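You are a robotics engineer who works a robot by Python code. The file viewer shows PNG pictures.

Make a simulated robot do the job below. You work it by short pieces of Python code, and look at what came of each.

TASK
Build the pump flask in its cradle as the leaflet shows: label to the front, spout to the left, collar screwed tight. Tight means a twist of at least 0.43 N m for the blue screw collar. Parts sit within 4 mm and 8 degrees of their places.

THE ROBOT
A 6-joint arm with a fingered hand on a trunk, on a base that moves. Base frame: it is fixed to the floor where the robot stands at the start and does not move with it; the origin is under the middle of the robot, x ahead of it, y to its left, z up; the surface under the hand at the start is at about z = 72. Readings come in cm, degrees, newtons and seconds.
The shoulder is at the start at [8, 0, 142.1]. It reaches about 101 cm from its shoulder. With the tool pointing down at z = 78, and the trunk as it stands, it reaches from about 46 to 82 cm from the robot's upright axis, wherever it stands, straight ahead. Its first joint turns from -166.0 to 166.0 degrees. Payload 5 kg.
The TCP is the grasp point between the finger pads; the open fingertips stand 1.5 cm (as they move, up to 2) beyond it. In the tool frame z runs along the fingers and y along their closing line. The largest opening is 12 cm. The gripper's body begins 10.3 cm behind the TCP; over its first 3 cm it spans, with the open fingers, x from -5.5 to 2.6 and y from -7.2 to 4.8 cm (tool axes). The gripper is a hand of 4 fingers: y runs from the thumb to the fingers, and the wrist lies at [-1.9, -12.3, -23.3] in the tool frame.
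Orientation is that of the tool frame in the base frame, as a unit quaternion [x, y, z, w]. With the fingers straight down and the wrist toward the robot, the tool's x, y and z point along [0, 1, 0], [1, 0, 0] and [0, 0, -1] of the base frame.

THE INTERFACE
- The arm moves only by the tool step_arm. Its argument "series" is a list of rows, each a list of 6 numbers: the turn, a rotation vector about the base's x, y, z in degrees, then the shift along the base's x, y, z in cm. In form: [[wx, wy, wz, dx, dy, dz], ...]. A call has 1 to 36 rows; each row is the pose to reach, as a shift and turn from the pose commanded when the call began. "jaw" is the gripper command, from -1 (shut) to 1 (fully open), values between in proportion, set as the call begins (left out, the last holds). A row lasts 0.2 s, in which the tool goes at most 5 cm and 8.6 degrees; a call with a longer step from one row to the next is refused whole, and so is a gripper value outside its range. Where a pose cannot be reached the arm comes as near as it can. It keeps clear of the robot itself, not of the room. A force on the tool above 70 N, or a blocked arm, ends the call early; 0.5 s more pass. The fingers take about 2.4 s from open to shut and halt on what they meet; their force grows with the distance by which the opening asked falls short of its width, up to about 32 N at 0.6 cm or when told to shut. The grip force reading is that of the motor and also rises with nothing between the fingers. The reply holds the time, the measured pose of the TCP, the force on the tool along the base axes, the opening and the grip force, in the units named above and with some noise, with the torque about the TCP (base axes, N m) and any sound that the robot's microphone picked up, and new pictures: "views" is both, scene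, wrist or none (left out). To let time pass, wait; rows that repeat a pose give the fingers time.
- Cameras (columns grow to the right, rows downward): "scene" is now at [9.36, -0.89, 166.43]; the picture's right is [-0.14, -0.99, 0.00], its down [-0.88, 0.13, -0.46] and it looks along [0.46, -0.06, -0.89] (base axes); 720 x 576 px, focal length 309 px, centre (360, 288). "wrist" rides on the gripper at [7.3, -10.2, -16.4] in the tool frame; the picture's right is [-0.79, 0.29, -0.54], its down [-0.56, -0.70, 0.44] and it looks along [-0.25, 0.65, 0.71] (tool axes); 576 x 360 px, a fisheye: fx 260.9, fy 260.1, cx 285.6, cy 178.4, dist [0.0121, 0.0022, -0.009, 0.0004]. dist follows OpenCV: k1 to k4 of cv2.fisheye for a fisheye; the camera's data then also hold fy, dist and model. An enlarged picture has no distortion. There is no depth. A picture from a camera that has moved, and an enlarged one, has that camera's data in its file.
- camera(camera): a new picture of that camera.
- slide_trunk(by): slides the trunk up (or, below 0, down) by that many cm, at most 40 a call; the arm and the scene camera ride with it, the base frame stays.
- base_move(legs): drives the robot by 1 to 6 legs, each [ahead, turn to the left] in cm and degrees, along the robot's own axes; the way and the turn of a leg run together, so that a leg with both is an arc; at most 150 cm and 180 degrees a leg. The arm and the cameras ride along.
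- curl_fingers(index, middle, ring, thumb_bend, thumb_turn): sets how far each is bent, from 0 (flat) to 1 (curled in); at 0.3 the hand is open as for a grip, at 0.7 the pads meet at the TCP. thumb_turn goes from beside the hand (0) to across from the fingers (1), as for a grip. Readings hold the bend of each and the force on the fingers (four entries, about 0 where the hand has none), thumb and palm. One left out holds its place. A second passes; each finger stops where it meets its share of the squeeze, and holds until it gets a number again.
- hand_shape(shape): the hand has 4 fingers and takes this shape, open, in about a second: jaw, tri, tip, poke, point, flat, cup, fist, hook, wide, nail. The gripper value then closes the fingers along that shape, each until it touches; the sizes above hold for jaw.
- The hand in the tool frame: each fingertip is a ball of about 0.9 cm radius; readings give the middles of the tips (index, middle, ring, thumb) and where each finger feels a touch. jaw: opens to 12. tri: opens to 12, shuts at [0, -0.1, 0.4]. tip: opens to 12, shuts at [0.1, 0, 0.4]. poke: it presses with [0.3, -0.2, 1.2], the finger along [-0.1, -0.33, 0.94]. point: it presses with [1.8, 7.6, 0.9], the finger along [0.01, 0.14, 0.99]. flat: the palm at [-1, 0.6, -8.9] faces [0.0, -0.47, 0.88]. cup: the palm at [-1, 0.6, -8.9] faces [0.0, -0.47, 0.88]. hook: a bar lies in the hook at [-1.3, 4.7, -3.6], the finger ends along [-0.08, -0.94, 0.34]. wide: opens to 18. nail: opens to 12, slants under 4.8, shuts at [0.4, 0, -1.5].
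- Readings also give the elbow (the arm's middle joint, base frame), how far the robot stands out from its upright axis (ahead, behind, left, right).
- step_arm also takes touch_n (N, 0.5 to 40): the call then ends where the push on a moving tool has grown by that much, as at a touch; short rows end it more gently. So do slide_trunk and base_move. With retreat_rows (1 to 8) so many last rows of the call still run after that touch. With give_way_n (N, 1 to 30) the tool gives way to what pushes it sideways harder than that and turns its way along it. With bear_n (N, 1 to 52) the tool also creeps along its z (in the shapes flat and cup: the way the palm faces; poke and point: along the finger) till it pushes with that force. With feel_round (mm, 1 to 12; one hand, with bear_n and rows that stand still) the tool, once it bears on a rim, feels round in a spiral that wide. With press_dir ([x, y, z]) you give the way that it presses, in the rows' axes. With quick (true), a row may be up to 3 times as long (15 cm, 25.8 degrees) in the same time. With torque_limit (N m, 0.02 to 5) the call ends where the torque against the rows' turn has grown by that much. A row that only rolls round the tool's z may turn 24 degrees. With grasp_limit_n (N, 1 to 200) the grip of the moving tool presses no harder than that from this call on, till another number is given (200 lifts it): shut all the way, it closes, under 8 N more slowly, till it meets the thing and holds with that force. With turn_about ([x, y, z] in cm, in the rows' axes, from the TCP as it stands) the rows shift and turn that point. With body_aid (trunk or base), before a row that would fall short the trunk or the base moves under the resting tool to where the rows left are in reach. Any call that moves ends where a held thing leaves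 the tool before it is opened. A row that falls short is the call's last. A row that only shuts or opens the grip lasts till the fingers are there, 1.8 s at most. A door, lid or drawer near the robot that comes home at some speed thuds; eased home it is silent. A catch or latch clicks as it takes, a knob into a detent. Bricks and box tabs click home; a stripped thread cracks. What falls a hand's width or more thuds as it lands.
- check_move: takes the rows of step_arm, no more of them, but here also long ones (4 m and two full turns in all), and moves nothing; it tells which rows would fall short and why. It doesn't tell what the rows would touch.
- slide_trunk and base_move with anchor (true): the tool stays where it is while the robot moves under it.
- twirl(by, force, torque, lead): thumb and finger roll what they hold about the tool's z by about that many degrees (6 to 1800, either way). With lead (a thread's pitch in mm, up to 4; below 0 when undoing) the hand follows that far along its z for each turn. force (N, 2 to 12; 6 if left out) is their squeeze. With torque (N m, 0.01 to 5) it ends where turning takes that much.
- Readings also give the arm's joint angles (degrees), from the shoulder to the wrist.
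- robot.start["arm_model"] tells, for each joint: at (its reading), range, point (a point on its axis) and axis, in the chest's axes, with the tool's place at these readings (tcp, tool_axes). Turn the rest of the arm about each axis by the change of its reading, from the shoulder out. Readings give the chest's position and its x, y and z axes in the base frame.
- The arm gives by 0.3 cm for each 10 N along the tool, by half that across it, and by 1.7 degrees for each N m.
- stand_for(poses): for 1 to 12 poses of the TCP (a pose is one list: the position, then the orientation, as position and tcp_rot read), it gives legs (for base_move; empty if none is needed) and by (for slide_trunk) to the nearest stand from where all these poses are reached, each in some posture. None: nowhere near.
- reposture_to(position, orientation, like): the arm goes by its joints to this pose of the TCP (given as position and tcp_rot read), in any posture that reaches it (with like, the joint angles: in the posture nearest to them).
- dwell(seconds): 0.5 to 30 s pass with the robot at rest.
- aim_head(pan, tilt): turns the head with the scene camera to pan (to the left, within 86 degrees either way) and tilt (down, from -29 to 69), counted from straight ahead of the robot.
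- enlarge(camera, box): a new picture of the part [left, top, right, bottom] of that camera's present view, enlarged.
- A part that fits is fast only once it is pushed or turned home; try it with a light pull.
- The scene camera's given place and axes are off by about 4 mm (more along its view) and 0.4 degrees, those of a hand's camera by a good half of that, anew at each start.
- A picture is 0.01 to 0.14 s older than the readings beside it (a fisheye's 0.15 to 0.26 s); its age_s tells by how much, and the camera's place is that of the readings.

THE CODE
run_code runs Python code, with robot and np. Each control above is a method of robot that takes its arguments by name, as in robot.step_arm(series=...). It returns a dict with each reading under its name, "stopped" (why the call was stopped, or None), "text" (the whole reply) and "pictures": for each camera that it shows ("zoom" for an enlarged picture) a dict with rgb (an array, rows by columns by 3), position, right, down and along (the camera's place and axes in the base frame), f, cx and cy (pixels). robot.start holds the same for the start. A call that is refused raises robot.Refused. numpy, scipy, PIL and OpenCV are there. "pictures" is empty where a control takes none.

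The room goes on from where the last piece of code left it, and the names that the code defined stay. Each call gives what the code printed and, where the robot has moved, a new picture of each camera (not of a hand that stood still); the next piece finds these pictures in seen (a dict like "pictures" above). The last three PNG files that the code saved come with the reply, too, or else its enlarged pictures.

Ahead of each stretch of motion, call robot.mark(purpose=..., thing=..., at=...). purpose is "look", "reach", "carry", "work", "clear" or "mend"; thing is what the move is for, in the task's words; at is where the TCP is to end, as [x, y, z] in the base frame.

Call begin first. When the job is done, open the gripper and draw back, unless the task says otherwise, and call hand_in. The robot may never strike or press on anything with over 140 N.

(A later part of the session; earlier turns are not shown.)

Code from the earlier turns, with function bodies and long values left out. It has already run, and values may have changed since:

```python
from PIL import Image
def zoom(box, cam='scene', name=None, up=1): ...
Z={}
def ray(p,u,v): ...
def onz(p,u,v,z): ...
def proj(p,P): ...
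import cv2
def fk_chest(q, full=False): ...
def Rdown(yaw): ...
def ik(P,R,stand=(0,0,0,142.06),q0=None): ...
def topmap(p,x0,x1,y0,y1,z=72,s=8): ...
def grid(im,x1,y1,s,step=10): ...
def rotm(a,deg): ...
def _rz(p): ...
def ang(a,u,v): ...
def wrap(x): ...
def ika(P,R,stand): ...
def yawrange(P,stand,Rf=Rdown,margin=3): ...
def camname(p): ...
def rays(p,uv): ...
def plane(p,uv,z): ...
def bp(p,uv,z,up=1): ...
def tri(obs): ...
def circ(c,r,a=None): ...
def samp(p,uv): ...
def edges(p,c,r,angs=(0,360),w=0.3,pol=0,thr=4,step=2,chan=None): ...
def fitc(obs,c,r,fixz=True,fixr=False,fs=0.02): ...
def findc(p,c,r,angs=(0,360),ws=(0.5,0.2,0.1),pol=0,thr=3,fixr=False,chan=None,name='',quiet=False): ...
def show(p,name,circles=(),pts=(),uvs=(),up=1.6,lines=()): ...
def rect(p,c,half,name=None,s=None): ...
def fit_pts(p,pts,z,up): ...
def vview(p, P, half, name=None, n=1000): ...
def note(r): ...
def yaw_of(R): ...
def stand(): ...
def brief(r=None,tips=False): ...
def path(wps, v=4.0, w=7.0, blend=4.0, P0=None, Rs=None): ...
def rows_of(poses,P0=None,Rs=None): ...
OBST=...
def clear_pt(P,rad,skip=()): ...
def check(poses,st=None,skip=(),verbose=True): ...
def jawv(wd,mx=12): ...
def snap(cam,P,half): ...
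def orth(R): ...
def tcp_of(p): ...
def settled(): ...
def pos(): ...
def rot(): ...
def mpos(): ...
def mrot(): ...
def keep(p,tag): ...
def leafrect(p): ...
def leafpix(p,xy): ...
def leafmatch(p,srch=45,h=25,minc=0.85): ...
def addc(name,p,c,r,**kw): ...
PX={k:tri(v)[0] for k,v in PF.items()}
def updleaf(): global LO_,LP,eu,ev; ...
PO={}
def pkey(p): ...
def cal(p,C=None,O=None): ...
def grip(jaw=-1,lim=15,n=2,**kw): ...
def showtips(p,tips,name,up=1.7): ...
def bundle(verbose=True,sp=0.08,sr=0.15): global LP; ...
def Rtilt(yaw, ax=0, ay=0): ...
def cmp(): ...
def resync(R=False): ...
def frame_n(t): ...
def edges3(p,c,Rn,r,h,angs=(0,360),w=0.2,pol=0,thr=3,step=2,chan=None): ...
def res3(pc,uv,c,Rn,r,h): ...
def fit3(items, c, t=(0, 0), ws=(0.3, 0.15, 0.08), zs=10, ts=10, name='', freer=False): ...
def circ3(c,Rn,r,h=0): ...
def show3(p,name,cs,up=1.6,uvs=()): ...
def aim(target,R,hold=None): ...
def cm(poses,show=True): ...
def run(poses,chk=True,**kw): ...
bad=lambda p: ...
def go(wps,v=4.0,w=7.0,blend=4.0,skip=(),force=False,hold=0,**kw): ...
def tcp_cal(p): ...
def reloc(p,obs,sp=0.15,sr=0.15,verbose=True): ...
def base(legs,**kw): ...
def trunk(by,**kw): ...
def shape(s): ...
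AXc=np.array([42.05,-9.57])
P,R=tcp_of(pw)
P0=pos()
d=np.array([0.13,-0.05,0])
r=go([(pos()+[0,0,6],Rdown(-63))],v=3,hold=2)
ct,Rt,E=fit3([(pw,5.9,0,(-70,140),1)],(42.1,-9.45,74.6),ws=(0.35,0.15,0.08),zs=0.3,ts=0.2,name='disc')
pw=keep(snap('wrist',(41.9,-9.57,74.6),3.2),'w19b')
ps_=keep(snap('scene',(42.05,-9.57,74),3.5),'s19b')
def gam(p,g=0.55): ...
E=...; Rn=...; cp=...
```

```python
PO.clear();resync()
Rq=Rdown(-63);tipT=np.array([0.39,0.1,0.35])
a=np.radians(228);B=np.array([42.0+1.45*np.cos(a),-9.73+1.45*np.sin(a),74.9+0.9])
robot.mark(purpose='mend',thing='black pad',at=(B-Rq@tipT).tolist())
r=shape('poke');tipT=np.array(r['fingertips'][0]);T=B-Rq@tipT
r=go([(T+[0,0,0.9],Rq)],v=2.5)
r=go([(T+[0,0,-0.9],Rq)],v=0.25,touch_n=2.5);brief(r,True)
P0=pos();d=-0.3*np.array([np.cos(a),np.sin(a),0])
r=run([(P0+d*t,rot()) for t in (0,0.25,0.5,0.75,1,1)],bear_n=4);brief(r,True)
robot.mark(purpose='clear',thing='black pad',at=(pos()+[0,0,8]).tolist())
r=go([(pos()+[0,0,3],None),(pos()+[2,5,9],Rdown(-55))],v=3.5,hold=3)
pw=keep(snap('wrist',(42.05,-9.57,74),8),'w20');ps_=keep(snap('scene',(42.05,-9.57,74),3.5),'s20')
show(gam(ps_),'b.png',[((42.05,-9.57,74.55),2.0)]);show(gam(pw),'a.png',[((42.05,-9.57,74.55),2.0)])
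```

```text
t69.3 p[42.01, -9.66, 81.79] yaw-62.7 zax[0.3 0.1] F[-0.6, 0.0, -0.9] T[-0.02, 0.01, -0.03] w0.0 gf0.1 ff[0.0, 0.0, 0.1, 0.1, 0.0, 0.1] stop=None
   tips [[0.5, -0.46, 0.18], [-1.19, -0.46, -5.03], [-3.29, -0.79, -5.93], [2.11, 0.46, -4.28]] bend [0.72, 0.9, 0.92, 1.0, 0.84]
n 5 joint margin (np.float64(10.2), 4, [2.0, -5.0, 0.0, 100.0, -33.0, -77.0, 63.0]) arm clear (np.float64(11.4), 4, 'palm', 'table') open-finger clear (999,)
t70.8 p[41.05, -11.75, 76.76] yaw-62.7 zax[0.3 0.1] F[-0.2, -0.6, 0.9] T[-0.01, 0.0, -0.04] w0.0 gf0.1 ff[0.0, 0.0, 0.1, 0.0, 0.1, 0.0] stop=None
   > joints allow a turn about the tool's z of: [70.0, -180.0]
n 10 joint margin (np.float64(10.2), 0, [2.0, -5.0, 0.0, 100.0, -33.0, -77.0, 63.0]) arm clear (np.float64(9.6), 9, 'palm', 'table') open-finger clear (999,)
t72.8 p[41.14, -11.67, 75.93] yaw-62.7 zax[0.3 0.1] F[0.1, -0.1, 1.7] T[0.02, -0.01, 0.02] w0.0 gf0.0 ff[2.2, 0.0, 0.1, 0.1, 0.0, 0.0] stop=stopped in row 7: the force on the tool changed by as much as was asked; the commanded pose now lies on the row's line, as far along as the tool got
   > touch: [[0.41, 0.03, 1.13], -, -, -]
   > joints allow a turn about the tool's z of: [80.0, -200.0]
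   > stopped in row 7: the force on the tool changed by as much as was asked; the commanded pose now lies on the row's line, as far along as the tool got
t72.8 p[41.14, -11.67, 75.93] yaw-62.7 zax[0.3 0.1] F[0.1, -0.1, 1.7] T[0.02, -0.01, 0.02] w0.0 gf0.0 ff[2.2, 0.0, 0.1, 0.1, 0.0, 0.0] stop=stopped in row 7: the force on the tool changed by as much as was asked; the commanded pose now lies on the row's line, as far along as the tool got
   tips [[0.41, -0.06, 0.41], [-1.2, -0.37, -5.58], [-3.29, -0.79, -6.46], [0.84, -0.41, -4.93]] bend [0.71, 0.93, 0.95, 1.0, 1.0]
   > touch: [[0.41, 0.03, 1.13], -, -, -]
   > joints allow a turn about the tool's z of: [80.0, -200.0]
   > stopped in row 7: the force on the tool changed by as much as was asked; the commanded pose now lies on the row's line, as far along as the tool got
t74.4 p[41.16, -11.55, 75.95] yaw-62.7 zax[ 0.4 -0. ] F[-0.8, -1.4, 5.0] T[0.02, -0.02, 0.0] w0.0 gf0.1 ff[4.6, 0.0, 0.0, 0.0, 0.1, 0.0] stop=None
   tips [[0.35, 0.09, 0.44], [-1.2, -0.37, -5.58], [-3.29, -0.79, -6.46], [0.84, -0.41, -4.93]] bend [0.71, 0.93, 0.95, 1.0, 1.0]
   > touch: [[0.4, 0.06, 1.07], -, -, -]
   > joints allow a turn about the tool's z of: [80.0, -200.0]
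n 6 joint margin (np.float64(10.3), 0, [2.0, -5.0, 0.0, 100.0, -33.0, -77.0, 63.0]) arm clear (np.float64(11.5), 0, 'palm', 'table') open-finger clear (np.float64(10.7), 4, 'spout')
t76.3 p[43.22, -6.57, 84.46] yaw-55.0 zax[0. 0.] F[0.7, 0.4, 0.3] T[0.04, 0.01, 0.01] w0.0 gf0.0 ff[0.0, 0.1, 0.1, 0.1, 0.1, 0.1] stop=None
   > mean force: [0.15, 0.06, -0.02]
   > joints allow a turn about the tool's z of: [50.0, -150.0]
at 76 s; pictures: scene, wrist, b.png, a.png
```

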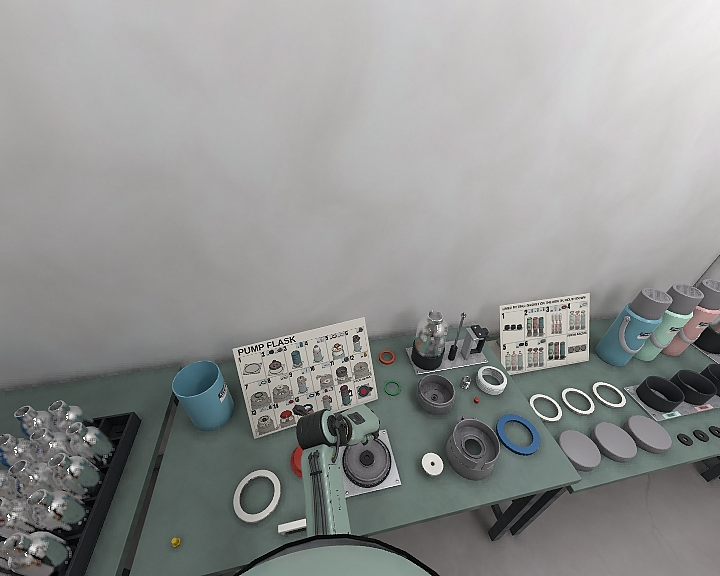

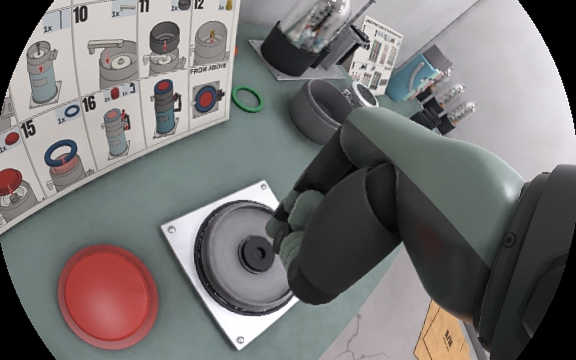

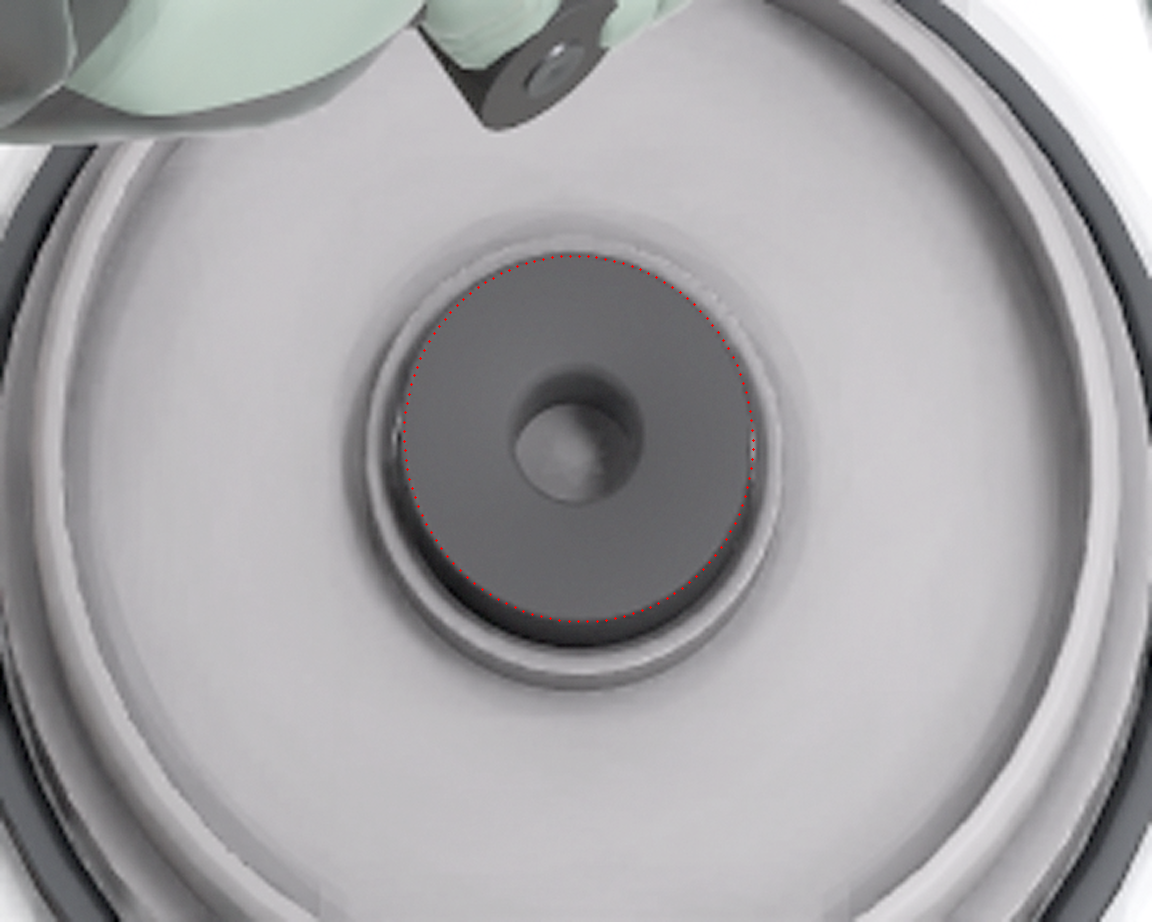

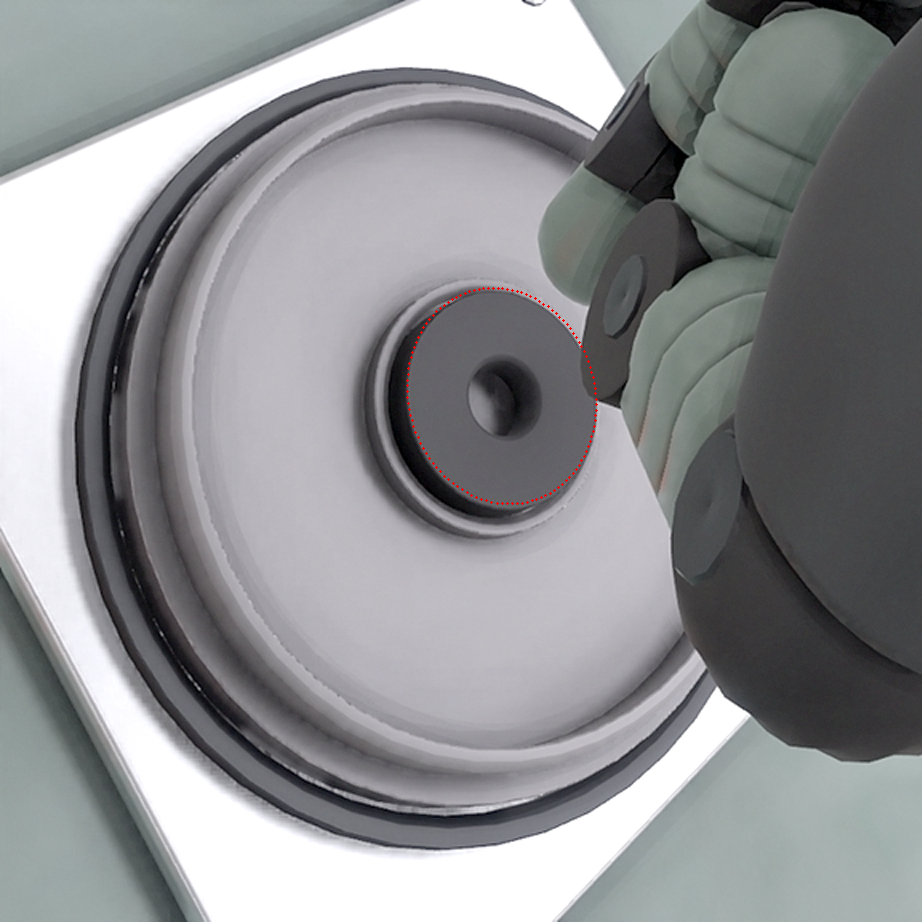

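```python
findc(Z['s20'],(42.05,-9.57,74.55),2.0,pol=1,angs=(-100,100),ws=(0.15,0.08),name='pad')
ps_=keep(snap('scene',(64.6,39.3,82),12.5),'shellS2')
cS,Rn,E=fit3([(Z['shellS'],6.33,0,(0,360),1),(Z['shell'],6.33,0,(0,360),1),(ps_,6.33,0,(0,360),1)],(64.6,39.3,90.9),ws=(0.2,0.1,0.06),freer=True,ts=0.01,name='shell inner')
cS2,Rn,E=fit3([(Z['shellS'],6.58,0,(-40,110),-1),(Z['shell'],6.58,0,(-50,100),0)],cS,ws=(0.12,0.06),freer=True,ts=0.01,zs=0.01,name='shell outer')
def unwrap(p,c,r,a0,a1,z0,z1,s=50):
    n=int(np.radians(a1-a0)*r*s);A,Zz=np.meshgrid(np.radians(np.linspace(a0,a1,n)),np.arange(z1,z0,-1/s))
    X=np.c_[c[0]+r*np.cos(A.ravel()),c[1]+r*np.sin(A.ravel()),Zz.ravel()];uv=proj(cal(p),X).astype(np.float32)
    im=cv2.remap(p['rgb'],uv[:,0].reshape(A.shape)-0.5,uv[:,1].reshape(A.shape)-0.5,cv2.INTER_CUBIC)
    for a in range(int(np.ceil(a0/10)*10),int(a1),10):
        u=int((a-a0)/(a1-a0)*(n-1));cv2.line(im,(u,0),(u,25),(255,255,0),1);cv2.putText(im,str(a),(u-12,40),0,0.45,(255,255,0),1)
    return im
Image.fromarray(unwrap(ps_,cS,6.62,200,320,77,87,s=80)).save('a.png')
show3(ps_,'b.png',[circ(cS,6.33),circ((cS[0],cS[1],72.05),6.6)])
v=PX['rFR']-PX['rFL'];v2=PX['rNR']-PX['rNL'];v3=PX['rFL']-PX['rNL'];v4=PX['rFR']-PX['rNR']
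print([np.degrees(np.arctan2(x[1],x[0])) for x in (v,v2,v3,v4)])
```

```text
pad c [41.886 -9.513 74.55 ] r 2.214 n 98 / 99 rms 0.013
shell inner c [64.66  39.249 90.764] tilt(rx,ry) [-0.  0.] dr -0.033 n 531 [180, 177, 180] rms 0.018
shell outer c [64.679 39.26  90.672] tilt(rx,ry) [-0.  0.] dr 0.035 n 150 [75, 75] rms 0.015
[np.float64(-86.34729956174134), np.float64(-86.12411259712405), np.float64(3.706933563310083), np.float64(3.729481535462724)]
at 76 s; pictures: a.png, b.png
```

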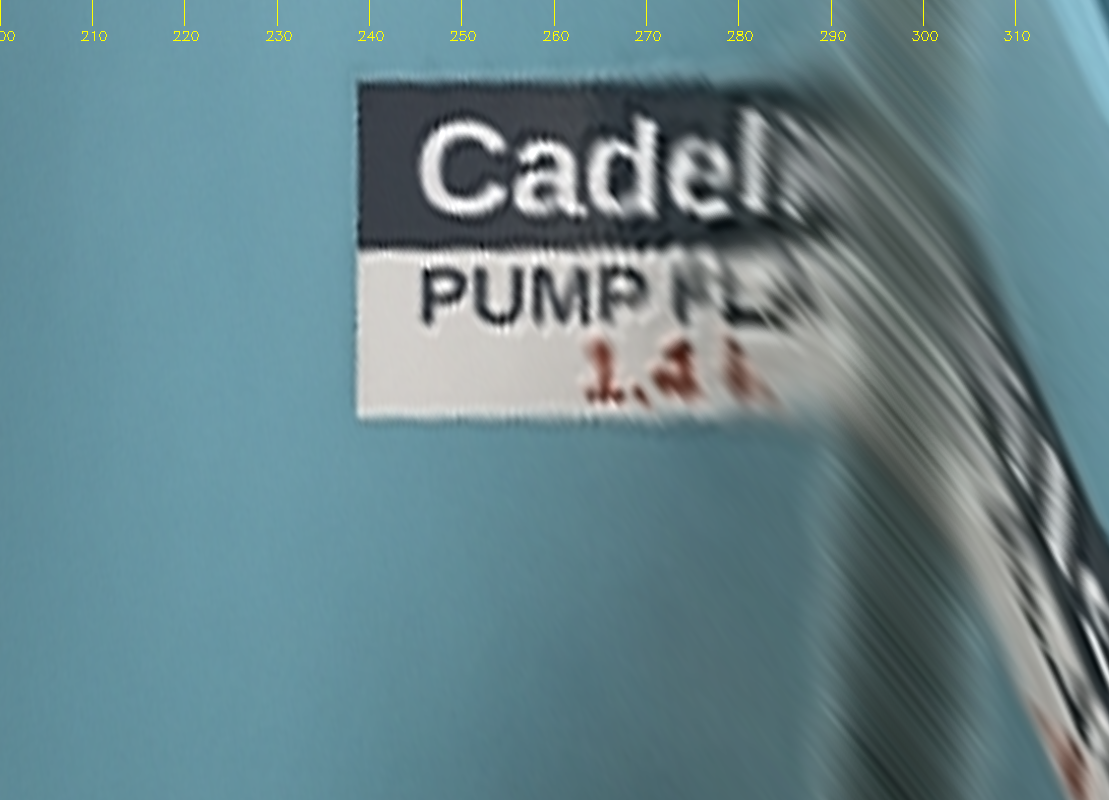

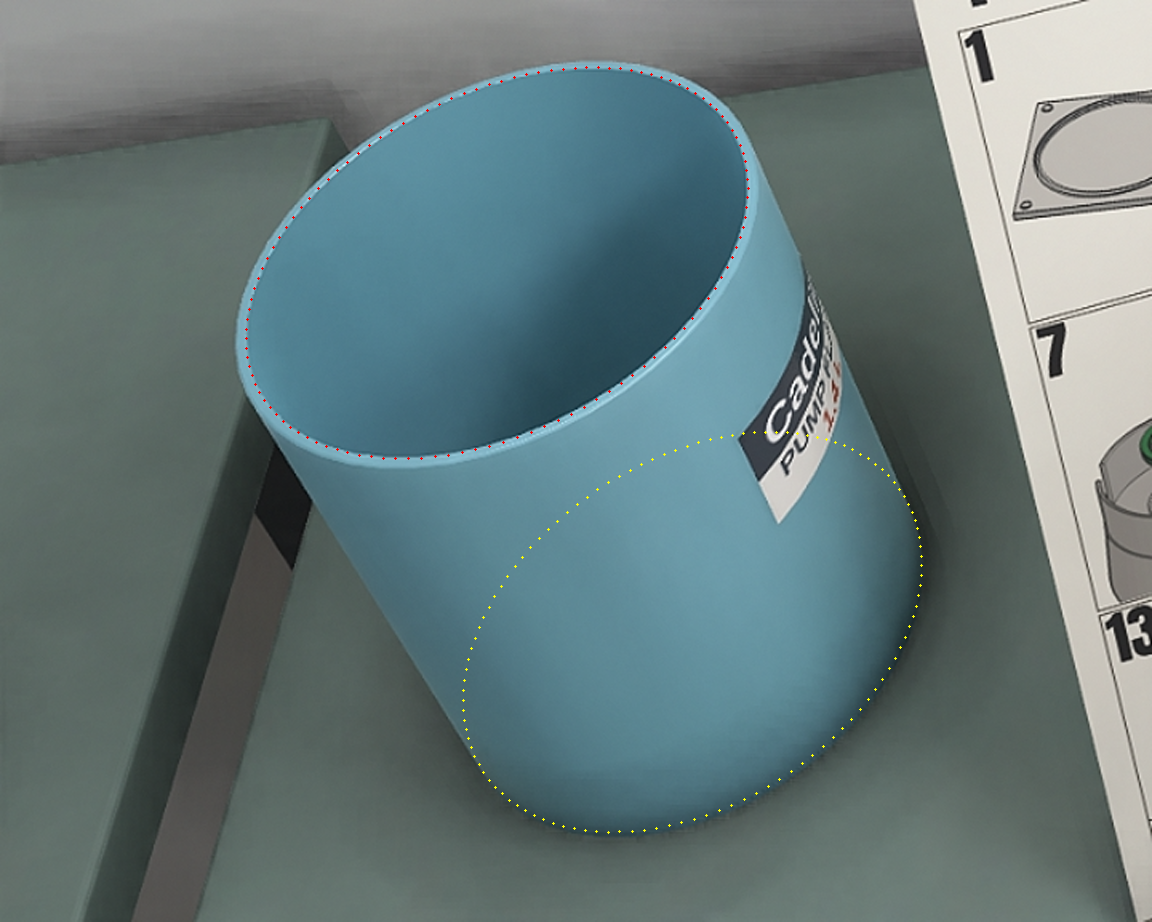

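```python
resync()
cS=np.array([64.67,39.25,90.75]);Rg=Rtilt(30,0.5)
T=np.array([cS[0],cS[1],88.7])+Rdown(30)@np.array([0.7,0,0])
robot.mark(purpose='reach',thing='blue shell',at=T.tolist())
shape('wide')
r=go([([44,12,93],-22),([54,34,98],15),(T+[0,0,8],Rg),(T+[0,0,4],Rg)],jaw=jawv(15.6,18),hold=3,grasp_limit_n=200);brief(r,True);cmp()
pw=keep(snap('wrist',cS,9),'w21');P,R=tcp_of(pw)
ct,Rt,E=fit3([(pw,6.3,0,(40,200),1)],cS,ws=(0.35,0.15,0.08),zs=0.2,ts=0.2,name='shell');print('tool',R.T@(ct-P))
show3(pw,'a.png',[circ3(ct,Rt,6.3)])
```

```text
t77.2 p[43.24, -6.45, 84.7] yaw-55.0 zax[0. 0.] F[0.7, -0.1, -0.1] T[-0.01, 0.0, -0.01] w17.19 gf0.1 ff[0.1, 0.1, 0.0, 0.1, 0.0, 0.1] stop=None
   tips [[0.71, 9.62, -1.68], [-1.44, 9.11, -1.53], [-3.66, 9.44, -1.91], [-0.01, -9.85, -1.6]] bend [0.16, 0.19, 0.16, 0.0, 1.0]
n 18 joint margin (np.float64(12.4), 0, [-6.0, -3.0, 0.0, 112.0, -31.0, -88.0, 54.0]) arm clear (np.float64(8.0), 17, 'palm', 'shell') open-finger clear (np.float64(0.1), 17, 'shell')
t81.6 p[64.41, 39.72, 92.64] yaw29.9 zax[0.4 0. ] F[0.2, -0.2, -1.2] T[-0.03, -0.01, 0.01] w15.44 gf0.0 ff[0.0, 0.0, 0.0, 0.0, 0.0, 0.0] stop=None
   > mean force: [0.16, -0.21, -0.08]
   > joints allow a turn about the tool's z of: [60.0, -40.0]
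t81.6 p[64.41, 39.72, 92.64] yaw29.9 zax[0.4 0. ] F[0.2, -0.2, -1.2] T[-0.03, -0.01, 0.01] w15.44 gf0.0 ff[0.0, 0.0, 0.0, 0.0, 0.0, 0.0] stop=None
   tips [[0.87, 8.69, -0.86], [-1.41, 8.65, -0.63], [-3.59, 8.77, -1.19], [-0.04, -8.81, -0.81]] bend [0.22, 0.22, 0.2, 0.0, 1.0]
   > mean force: [0.16, -0.21, -0.08]
   > joints allow a turn about the tool's z of: [60.0, -40.0]
cmd [64.32 39.86 92.7 ] read-cmd [ 0.09 -0.14 -0.06] cam-cmd [-0.07 -0.48  0.18] fk-cmd [ 0.07 -0.23 -0.01] rot cam-cmd [-0.32  0.14 -0.21] rot read-cmd [-0.22  0.02 -0.1 ] [-9.15, -0.04, 141.96] [-8.79, -0.02, 0.1]
shell c [64.583 39.03  90.794] tilt(rx,ry) [0.02 0.04] dr 0.0 n 80 [80] rms 0.008
tool [-0.46102312  0.10651146  2.08404967]
at 82 s; pictures: scene, wrist, a.png
```

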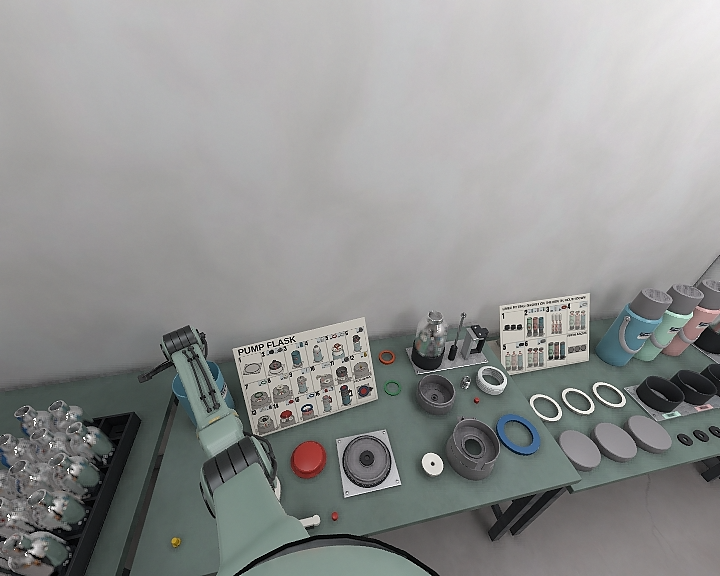

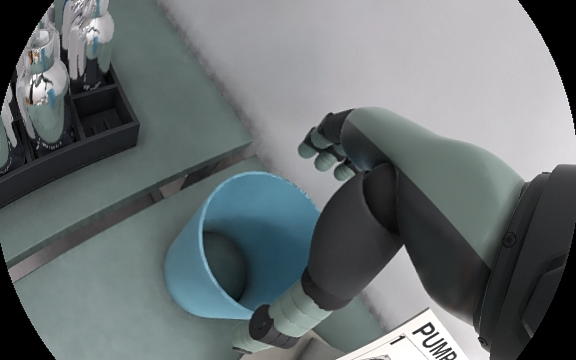

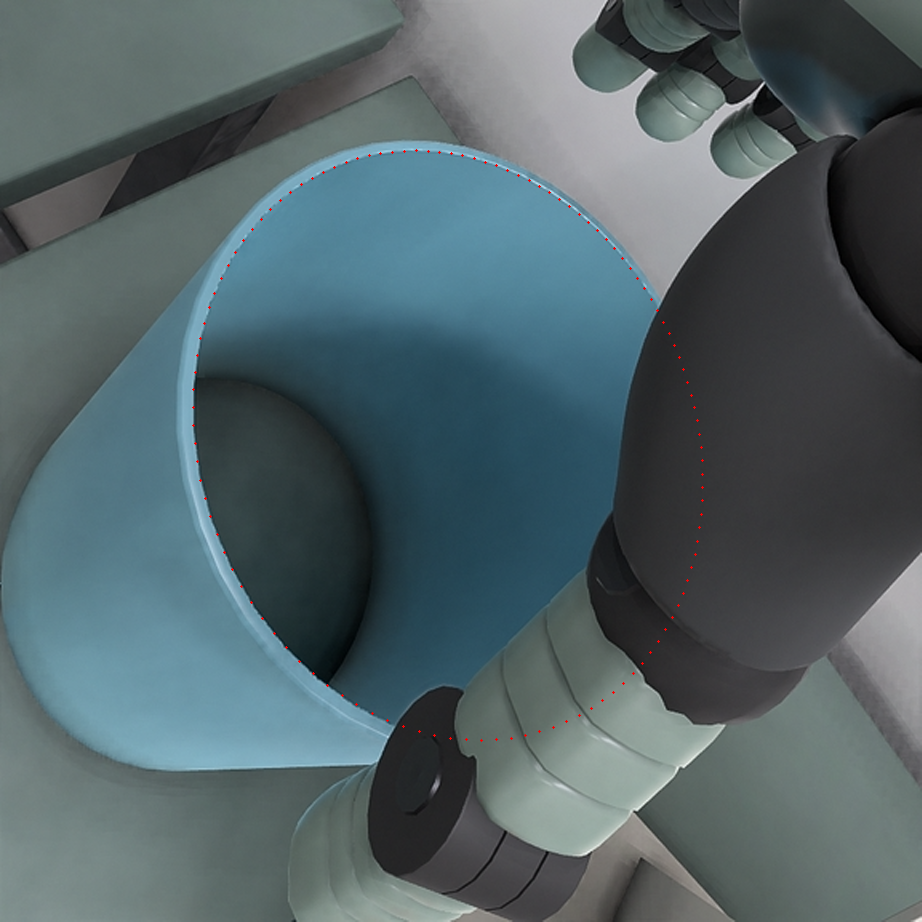

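```python
resync()
d=R@np.array([0.2,0.1,0]);d[2]=-3.8
r=go([(pos()+d,None)],v=1.6,skip=('shell',),jaw=jawv(14.8,18))
r=grip(lim=10,n=5)
if r['gripper_force']<7: r=note(robot.dwell(seconds=0.6));brief(r,True)
```

```text
n 5 joint margin (np.float64(51.6), 4, [-30.0, 41.0, 0.0, 54.0, 0.0, -57.0, -0.0]) arm clear (np.float64(7.8), 4, 'palm', 'leaflet') open-finger clear (np.float64(10.2), 4, 'leaflet')
t83.0 p[64.41, 39.91, 88.92] yaw29.9 zax[0.4 0. ] F[0.3, 0.1, 0.2] T[0.01, 0.0, -0.02] w14.81 gf0.1 ff[0.0, 0.0, 0.0, 0.1, 0.0, 0.0] stop=None
   > joints allow a turn about the tool's z of: [50.0, -40.0]
t84.8 p[64.39, 39.77, 89.0] yaw29.8 zax[ 0.1 -0.2] F[-0.9, -0.3, 0.8] T[-0.07, 0.16, 0.04] w13.1 gf10.3 ff[6.2, 6.2, 0.4, 0.0, 13.7, 0.0] stop=None
   tips [[0.83, 7.58, -0.07], [-1.31, 7.32, 0.26], [-3.48, 6.85, 0.01], [0.11, -7.14, 0.01]] bend [0.28, 0.28, 0.3, 0.37, 0.97]
   > mean force: [-0.2, 0.1, 0.74]
   > touch: [[0.78, 6.52, -2.05], [-1.29, 6.65, 0.29], -, [0.14, -6.3, -2.01]]
   > joints allow a turn about the tool's z of: [50.0, -40.0]
at 85 s; pictures: scene, wrist
```

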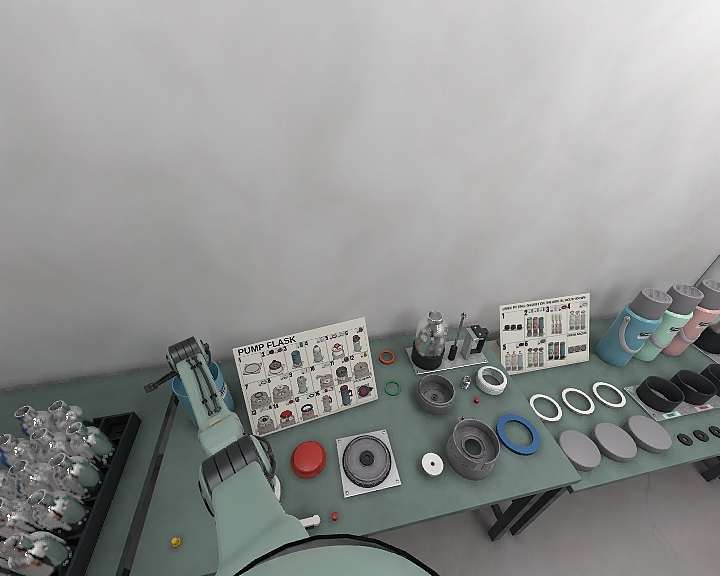

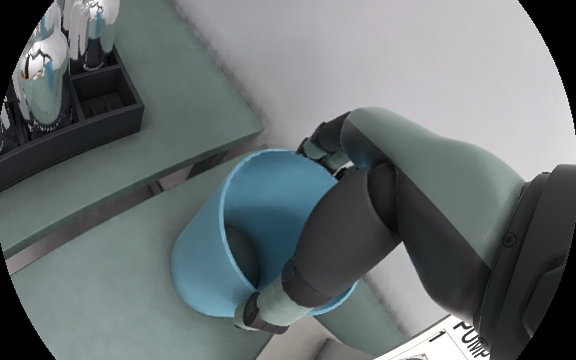

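```python
robot.mark(purpose='carry',thing='blue shell',at=[42.6,-9.2,90.4])
ps=path([(pos()+[0,0,1.2],None),(pos()+[-0.3,0,5],None)],v=1.3);r=run(ps+[ps[-1]]*3);brief(r,True)
pw=keep(zoom([150,130,380,360],cam='wrist'),'w22');P,R=tcp_of(pw)
ps_=keep(snap('scene',P+[0,0,-8],13),'s22')
ct,Rt,E=fit3([(pw,6.3,0,(40,190),1)],P+R@[-0.65,0.1,-2.0],ws=(0.35,0.15,0.08),zs=0.2,ts=3,name='shell');print('tool',R.T@(ct-P))
show3(pw,'a.png',[circ3(ct,Rt,6.3),circ3(ct,Rt,6.6,-18.7)]);show3(ps_,'b.png',[circ3(ct,Rt,6.3),circ3(ct,Rt,6.6,-18.7)])
```

```text
t86.7 p[64.22, 39.96, 93.89] yaw29.8 zax[0.4 0. ] F[-0.4, -0.7, -2.0] T[-0.01, 0.03, 0.01] w12.97 gf10.1 ff[7.2, 6.0, 0.4, 0.1, 13.7, 0.1] stop=None
   tips [[0.83, 7.58, -0.07], [-1.31, 7.32, 0.26], [-3.49, 6.9, 0.0], [0.01, -7.13, -0.02]] bend [0.28, 0.28, 0.3, 0.37, 0.97]
   > mean force: [-0.14, -0.01, -1.92]
   > touch: [[0.78, 6.52, -1.98], [-1.31, 6.64, 0.35], [-3.15, 6.25, 0.11], [-0.01, -6.36, -1.52]]
   > joints allow a turn about the tool's z of: [60.0, -50.0]
shell c [64.652 39.278 95.879] tilt(rx,ry) [0.19 0.72] dr -0.0 n 69 [69] rms 0.01
tool [-0.62068535  0.29354048 -1.91501643]
at 87 s; pictures: scene, wrist, a.png, b.png
```

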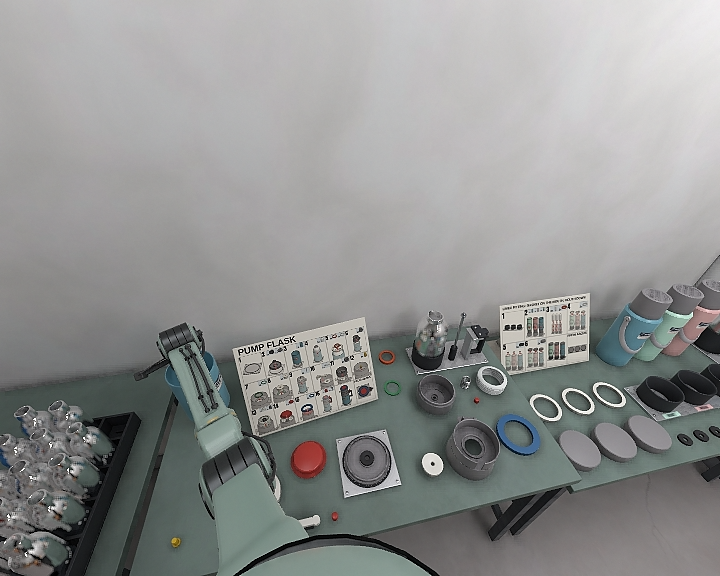

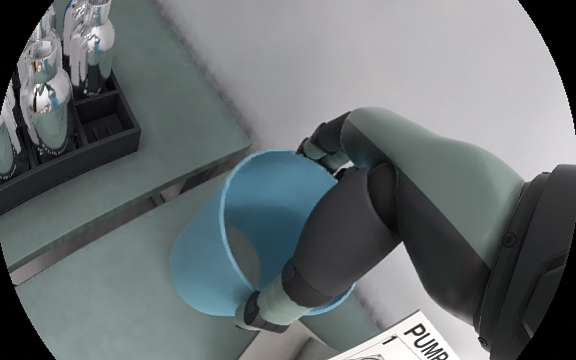

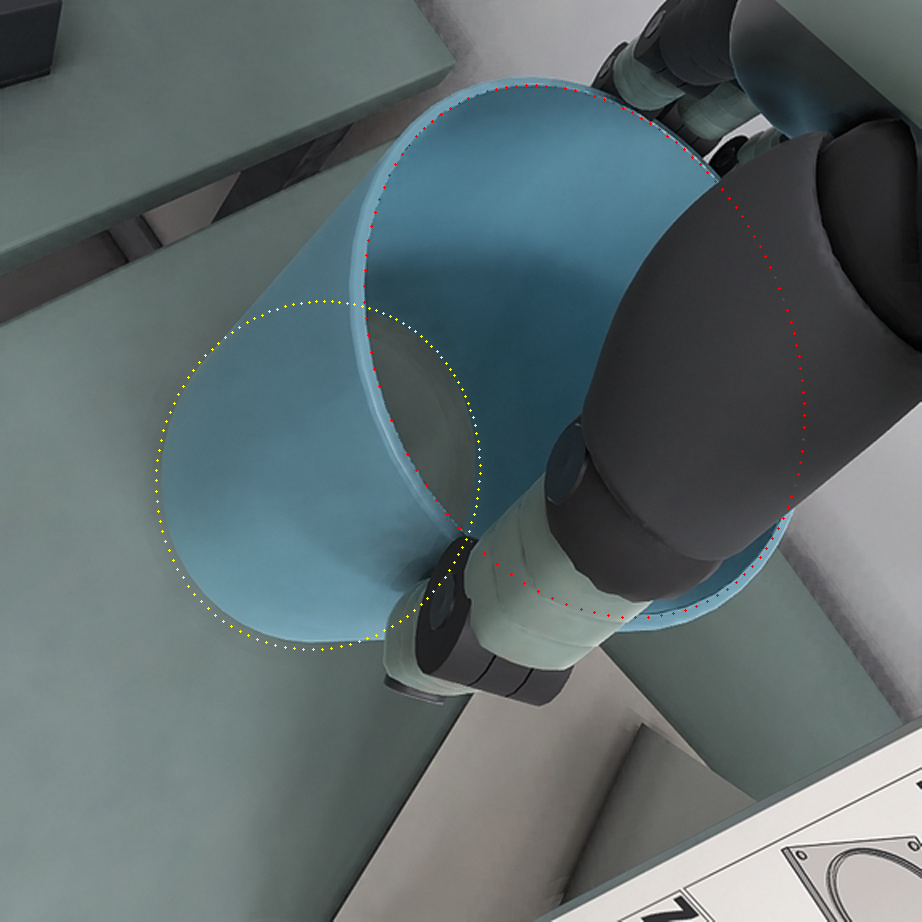

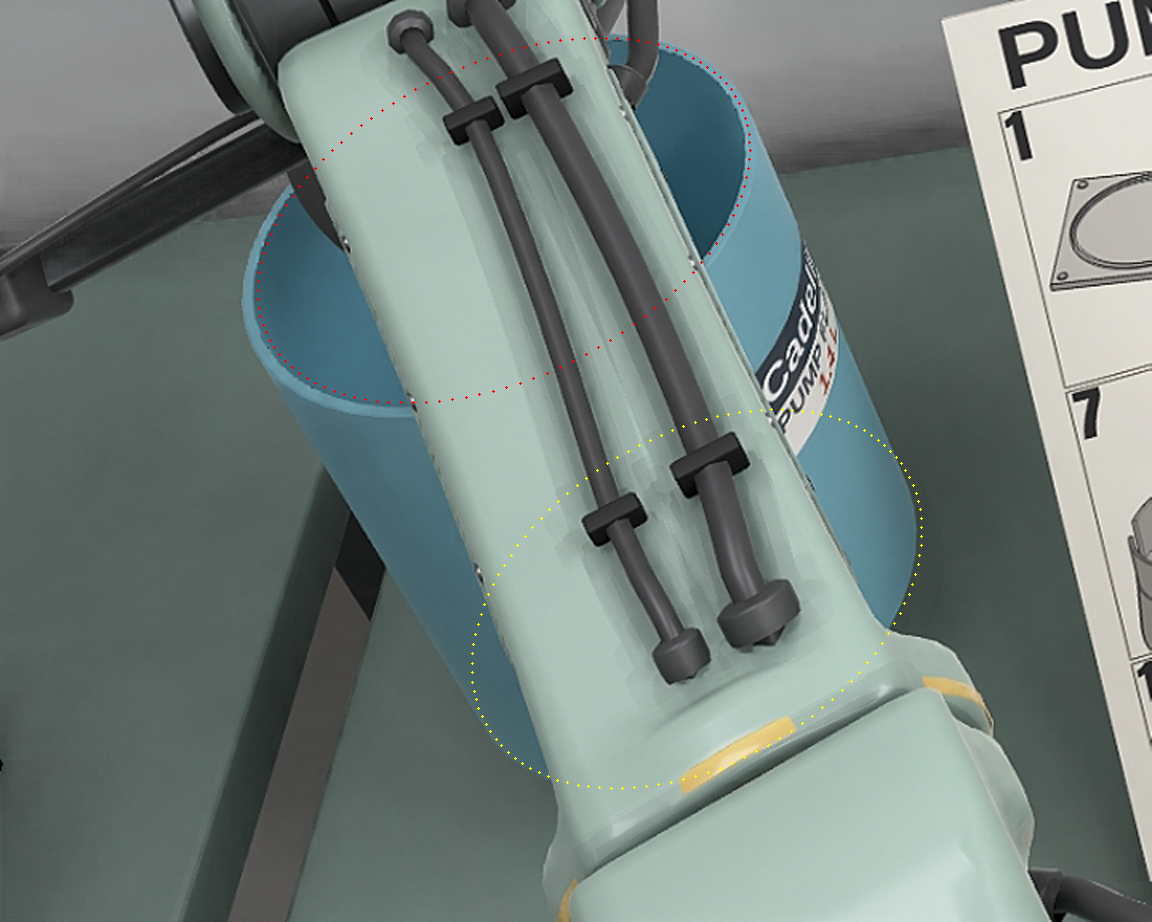

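```python
resync()
HOLD=R.T@(ct-P);Rp=Rtilt(-58.2,0.5)
T=aim([AXc[0],AXc[1],94.1],Rp)+[-0.1,-0.3,0];print(T)
robot.mark(purpose='carry',thing='blue shell',at=(T+[0,0,-1.8]).tolist())
OBST.pop('shell')
r=go([([47,35,94.3],Rtilt(10,0.5)),([42.5,16,94.3],Rtilt(-22,0.5)),(T+[0,0.5,2.0],Rp),(T,Rp)],v=3.8,blend=7,hold=3);cmp()
pw=keep(zoom([150,130,380,360],cam='wrist'),'w23');P,R=tcp_of(pw)
ps_=keep(snap('scene',(42,-9.5,82),13),'s23');psb=keep(snap('scene',(41,-9.5,75),8.5),'s23b')
ct=P+R@HOLD
show3(pw,'a.png',[circ(ct,6.3),circ(ct-[0,0,18.7],6.6)]);show3(ps_,'b.png',[circ(ct,6.3),circ(ct-[0,0,18.7],6.6)]);show3(psb,'c.png',[])
```

```text
[42.33164518 -9.30766079 92.18249489]
n 19 joint margin (np.float64(13.9), 16, [-3.0, 1.0, 0.0, 124.0, -32.0, -101.0, 46.0]) arm clear (np.float64(10.6), 0, 'palm', 'leaflet') open-finger clear (np.float64(9.1), 2, 'leaflet')
t91.2 p[42.43, -8.96, 92.19] yaw-58.1 zax[ 0.1 -0.3] F[-0.3, -1.2, -1.3] T[0.0, -0.02, 0.01] w12.85 gf10.3 ff[7.3, 5.6, 0.4, 0.0, 14.4, 0.1] stop=None
   > mean force: [0.04, -0.3, -1.84]
   > touch: [[0.76, 6.58, -1.77], [-1.47, 6.63, 0.43], [-3.22, 6.23, 0.1], [-0.01, -6.28, -1.61]]
   > joints allow a turn about the tool's z of: [30.0, -120.0]
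cmd [42.33 -9.31 92.18] read-cmd [0.1  0.35 0.01] cam-cmd [-0.12  0.44  0.03] fk-cmd [ 0.06  0.28 -0.11] rot cam-cmd [0.02 0.25 0.04] rot read-cmd [0.09 0.17 0.11] [-9.13, -0.08, 141.96] [-8.79, -0.02, 0.1]
at 91 s; pictures: scene, wrist, a.png, b.png, c.png
```

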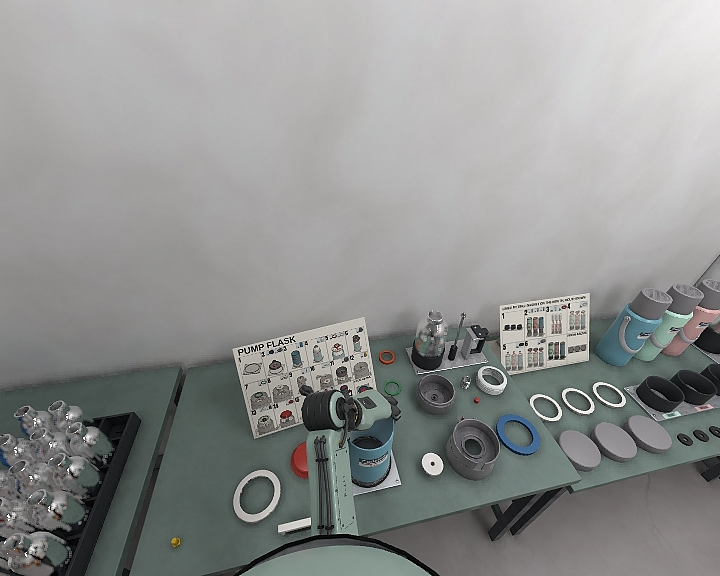

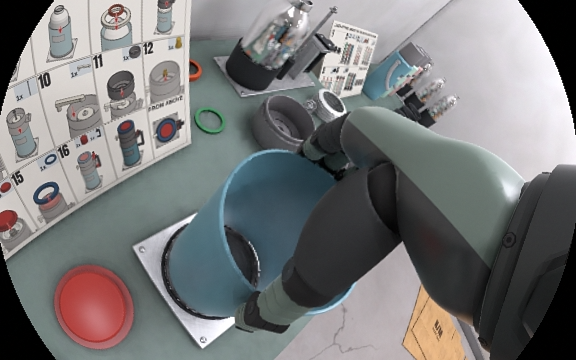

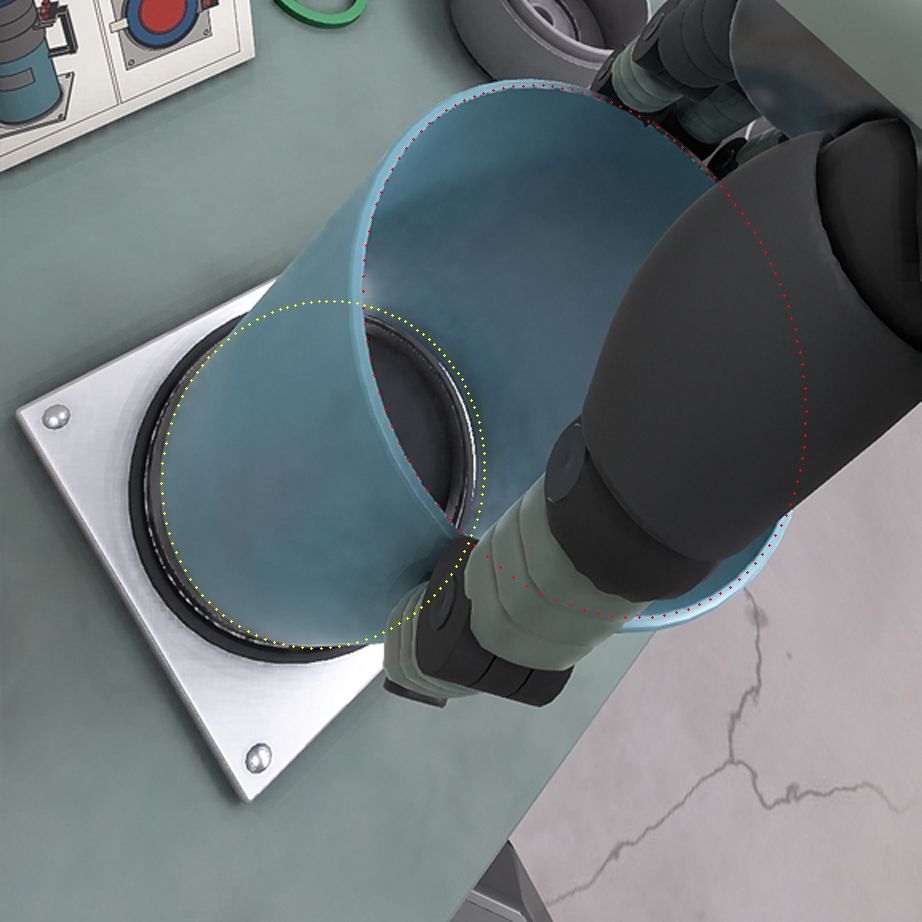

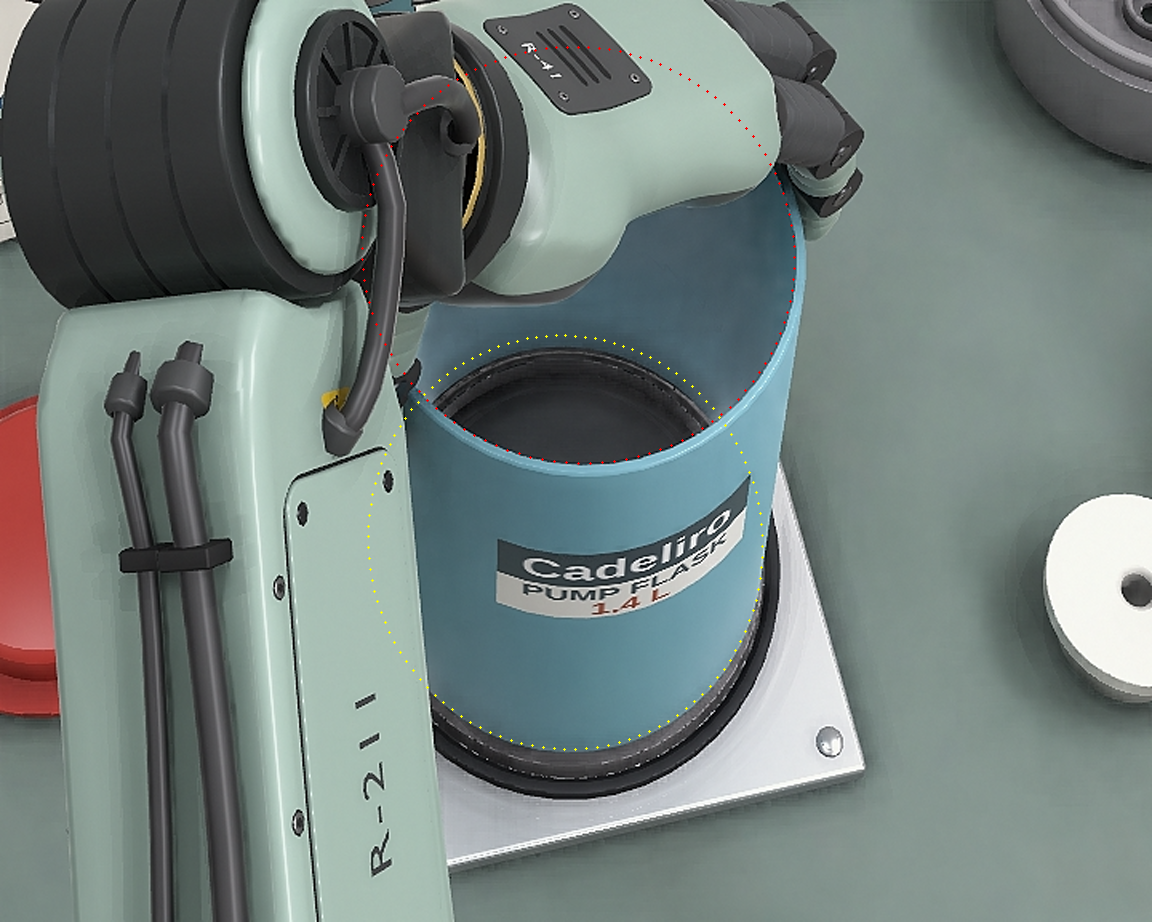

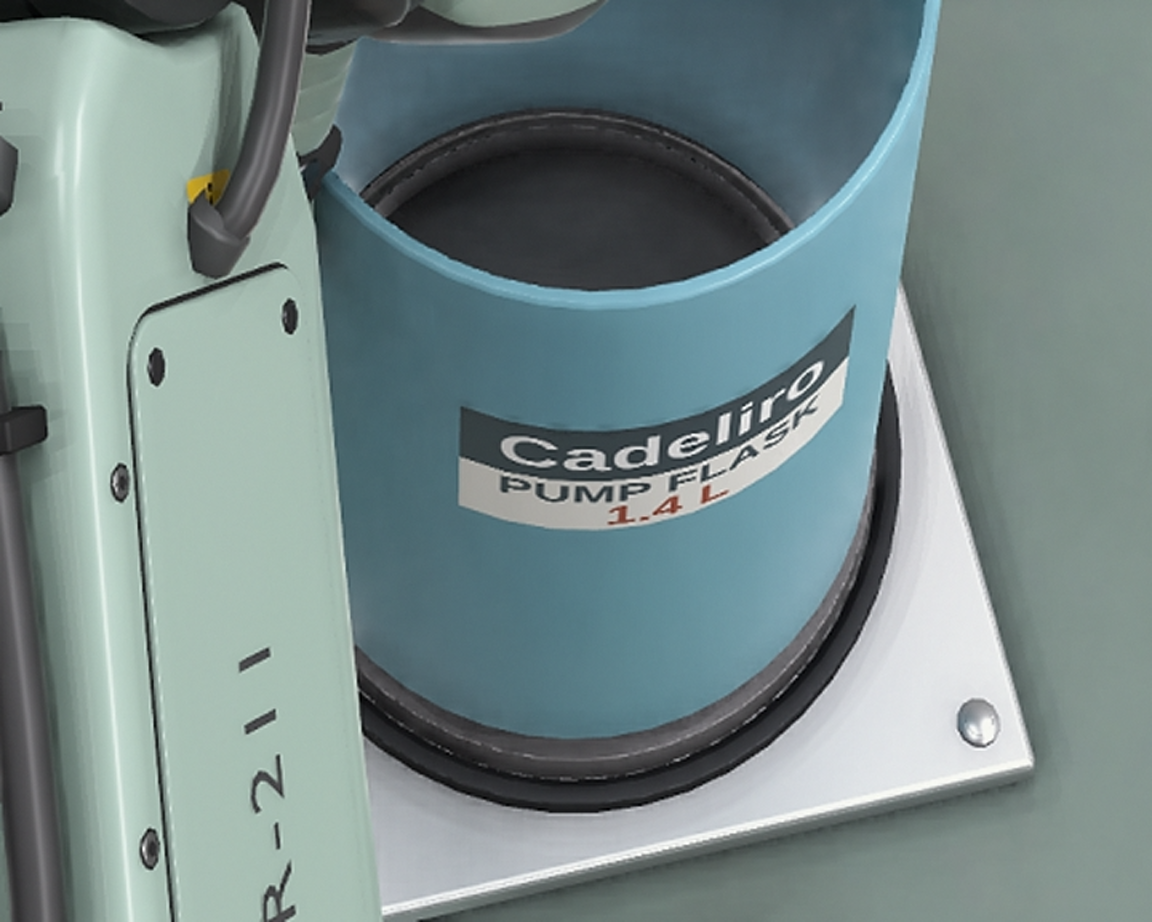

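```python
reloc(Z['w23'],[(PX['rFL'],np.array([56,417])/1.6),(PX['rNL'],np.array([258.5,758])/1.6)],sp=0.2,sr=0.05)
blue=(-0.3,0,0.5)
items=[(Z['s23'],6.3,18.7,(125,250),1),(Z['s23b'],6.6,0,(130,225),-1),(Z['s23b'],6.3,0,(-40,30),1),(Z['w23'],6.3,18.7,(-55,100),1),(Z['w23'],6.6,0,(0,95),-1)]
cb,Rb,E=fit3(items,ct-[0,0,18.7],ws=(0.3,0.15,0.08),zs=1,ts=3,name='shell bottom')
cb2,Rb2,E2=fit3(items[:3],cb,ws=(0.15,0.08),zs=0.01,ts=3,name='scene only')
cd,_,_=findc(Z['s20'],(42.05,-9.57,74.55),5.9,pol=1,angs=[(60,120),(240,300)],ws=(0.2,0.08),fixr=True,name='disc')
for u in [(461,407),(459,505),(855,305),(846,400)]:
    pc=cal(Z['s23b']);d=rays(pc,np.array(u)/1.6)[0];o=pc['position'][:2]-cb[:2];a=d[:2]@d[:2];b=2*o@d[:2];c=o@o-6.62**2;t=(-b-np.sqrt(b*b-4*a*c))/(2*a);X=pc['position']+t*d
    print(np.degrees(np.arctan2(X[1]-cb[1],X[0]-cb[0]))%360,X[2])
show3(Z['s23b'],'a.png',[circ3(cb,Rb,6.6),circ3(cb,Rb,6.3)],uvs=E[1:3])
```

```text
reloc [ 0.035  0.019  0.017  0.001 -0.003 -0.01 ] cost 0.15
shell bottom c [41.866 -9.419 75.189] tilt(rx,ry) [0.29 0.09] dr 0.001 n 243 [60, 47, 35, 69, 39] rms 0.014
scene only c [41.855 -9.456 75.192] tilt(rx,ry) [0.16 0.09] dr 0.0 n 143 [60, 48, 35] rms 0.009
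disc c [42.104 -9.554 74.55 ] r 5.9 n 60 / 60 rms 0.009
151.79905300889092 89.20755461399918
151.62533731790282 85.06369764762945
222.1589509857859 88.93905215228752
223.51350039804242 84.70716014079078
at 91 s; pictures: a.png
```

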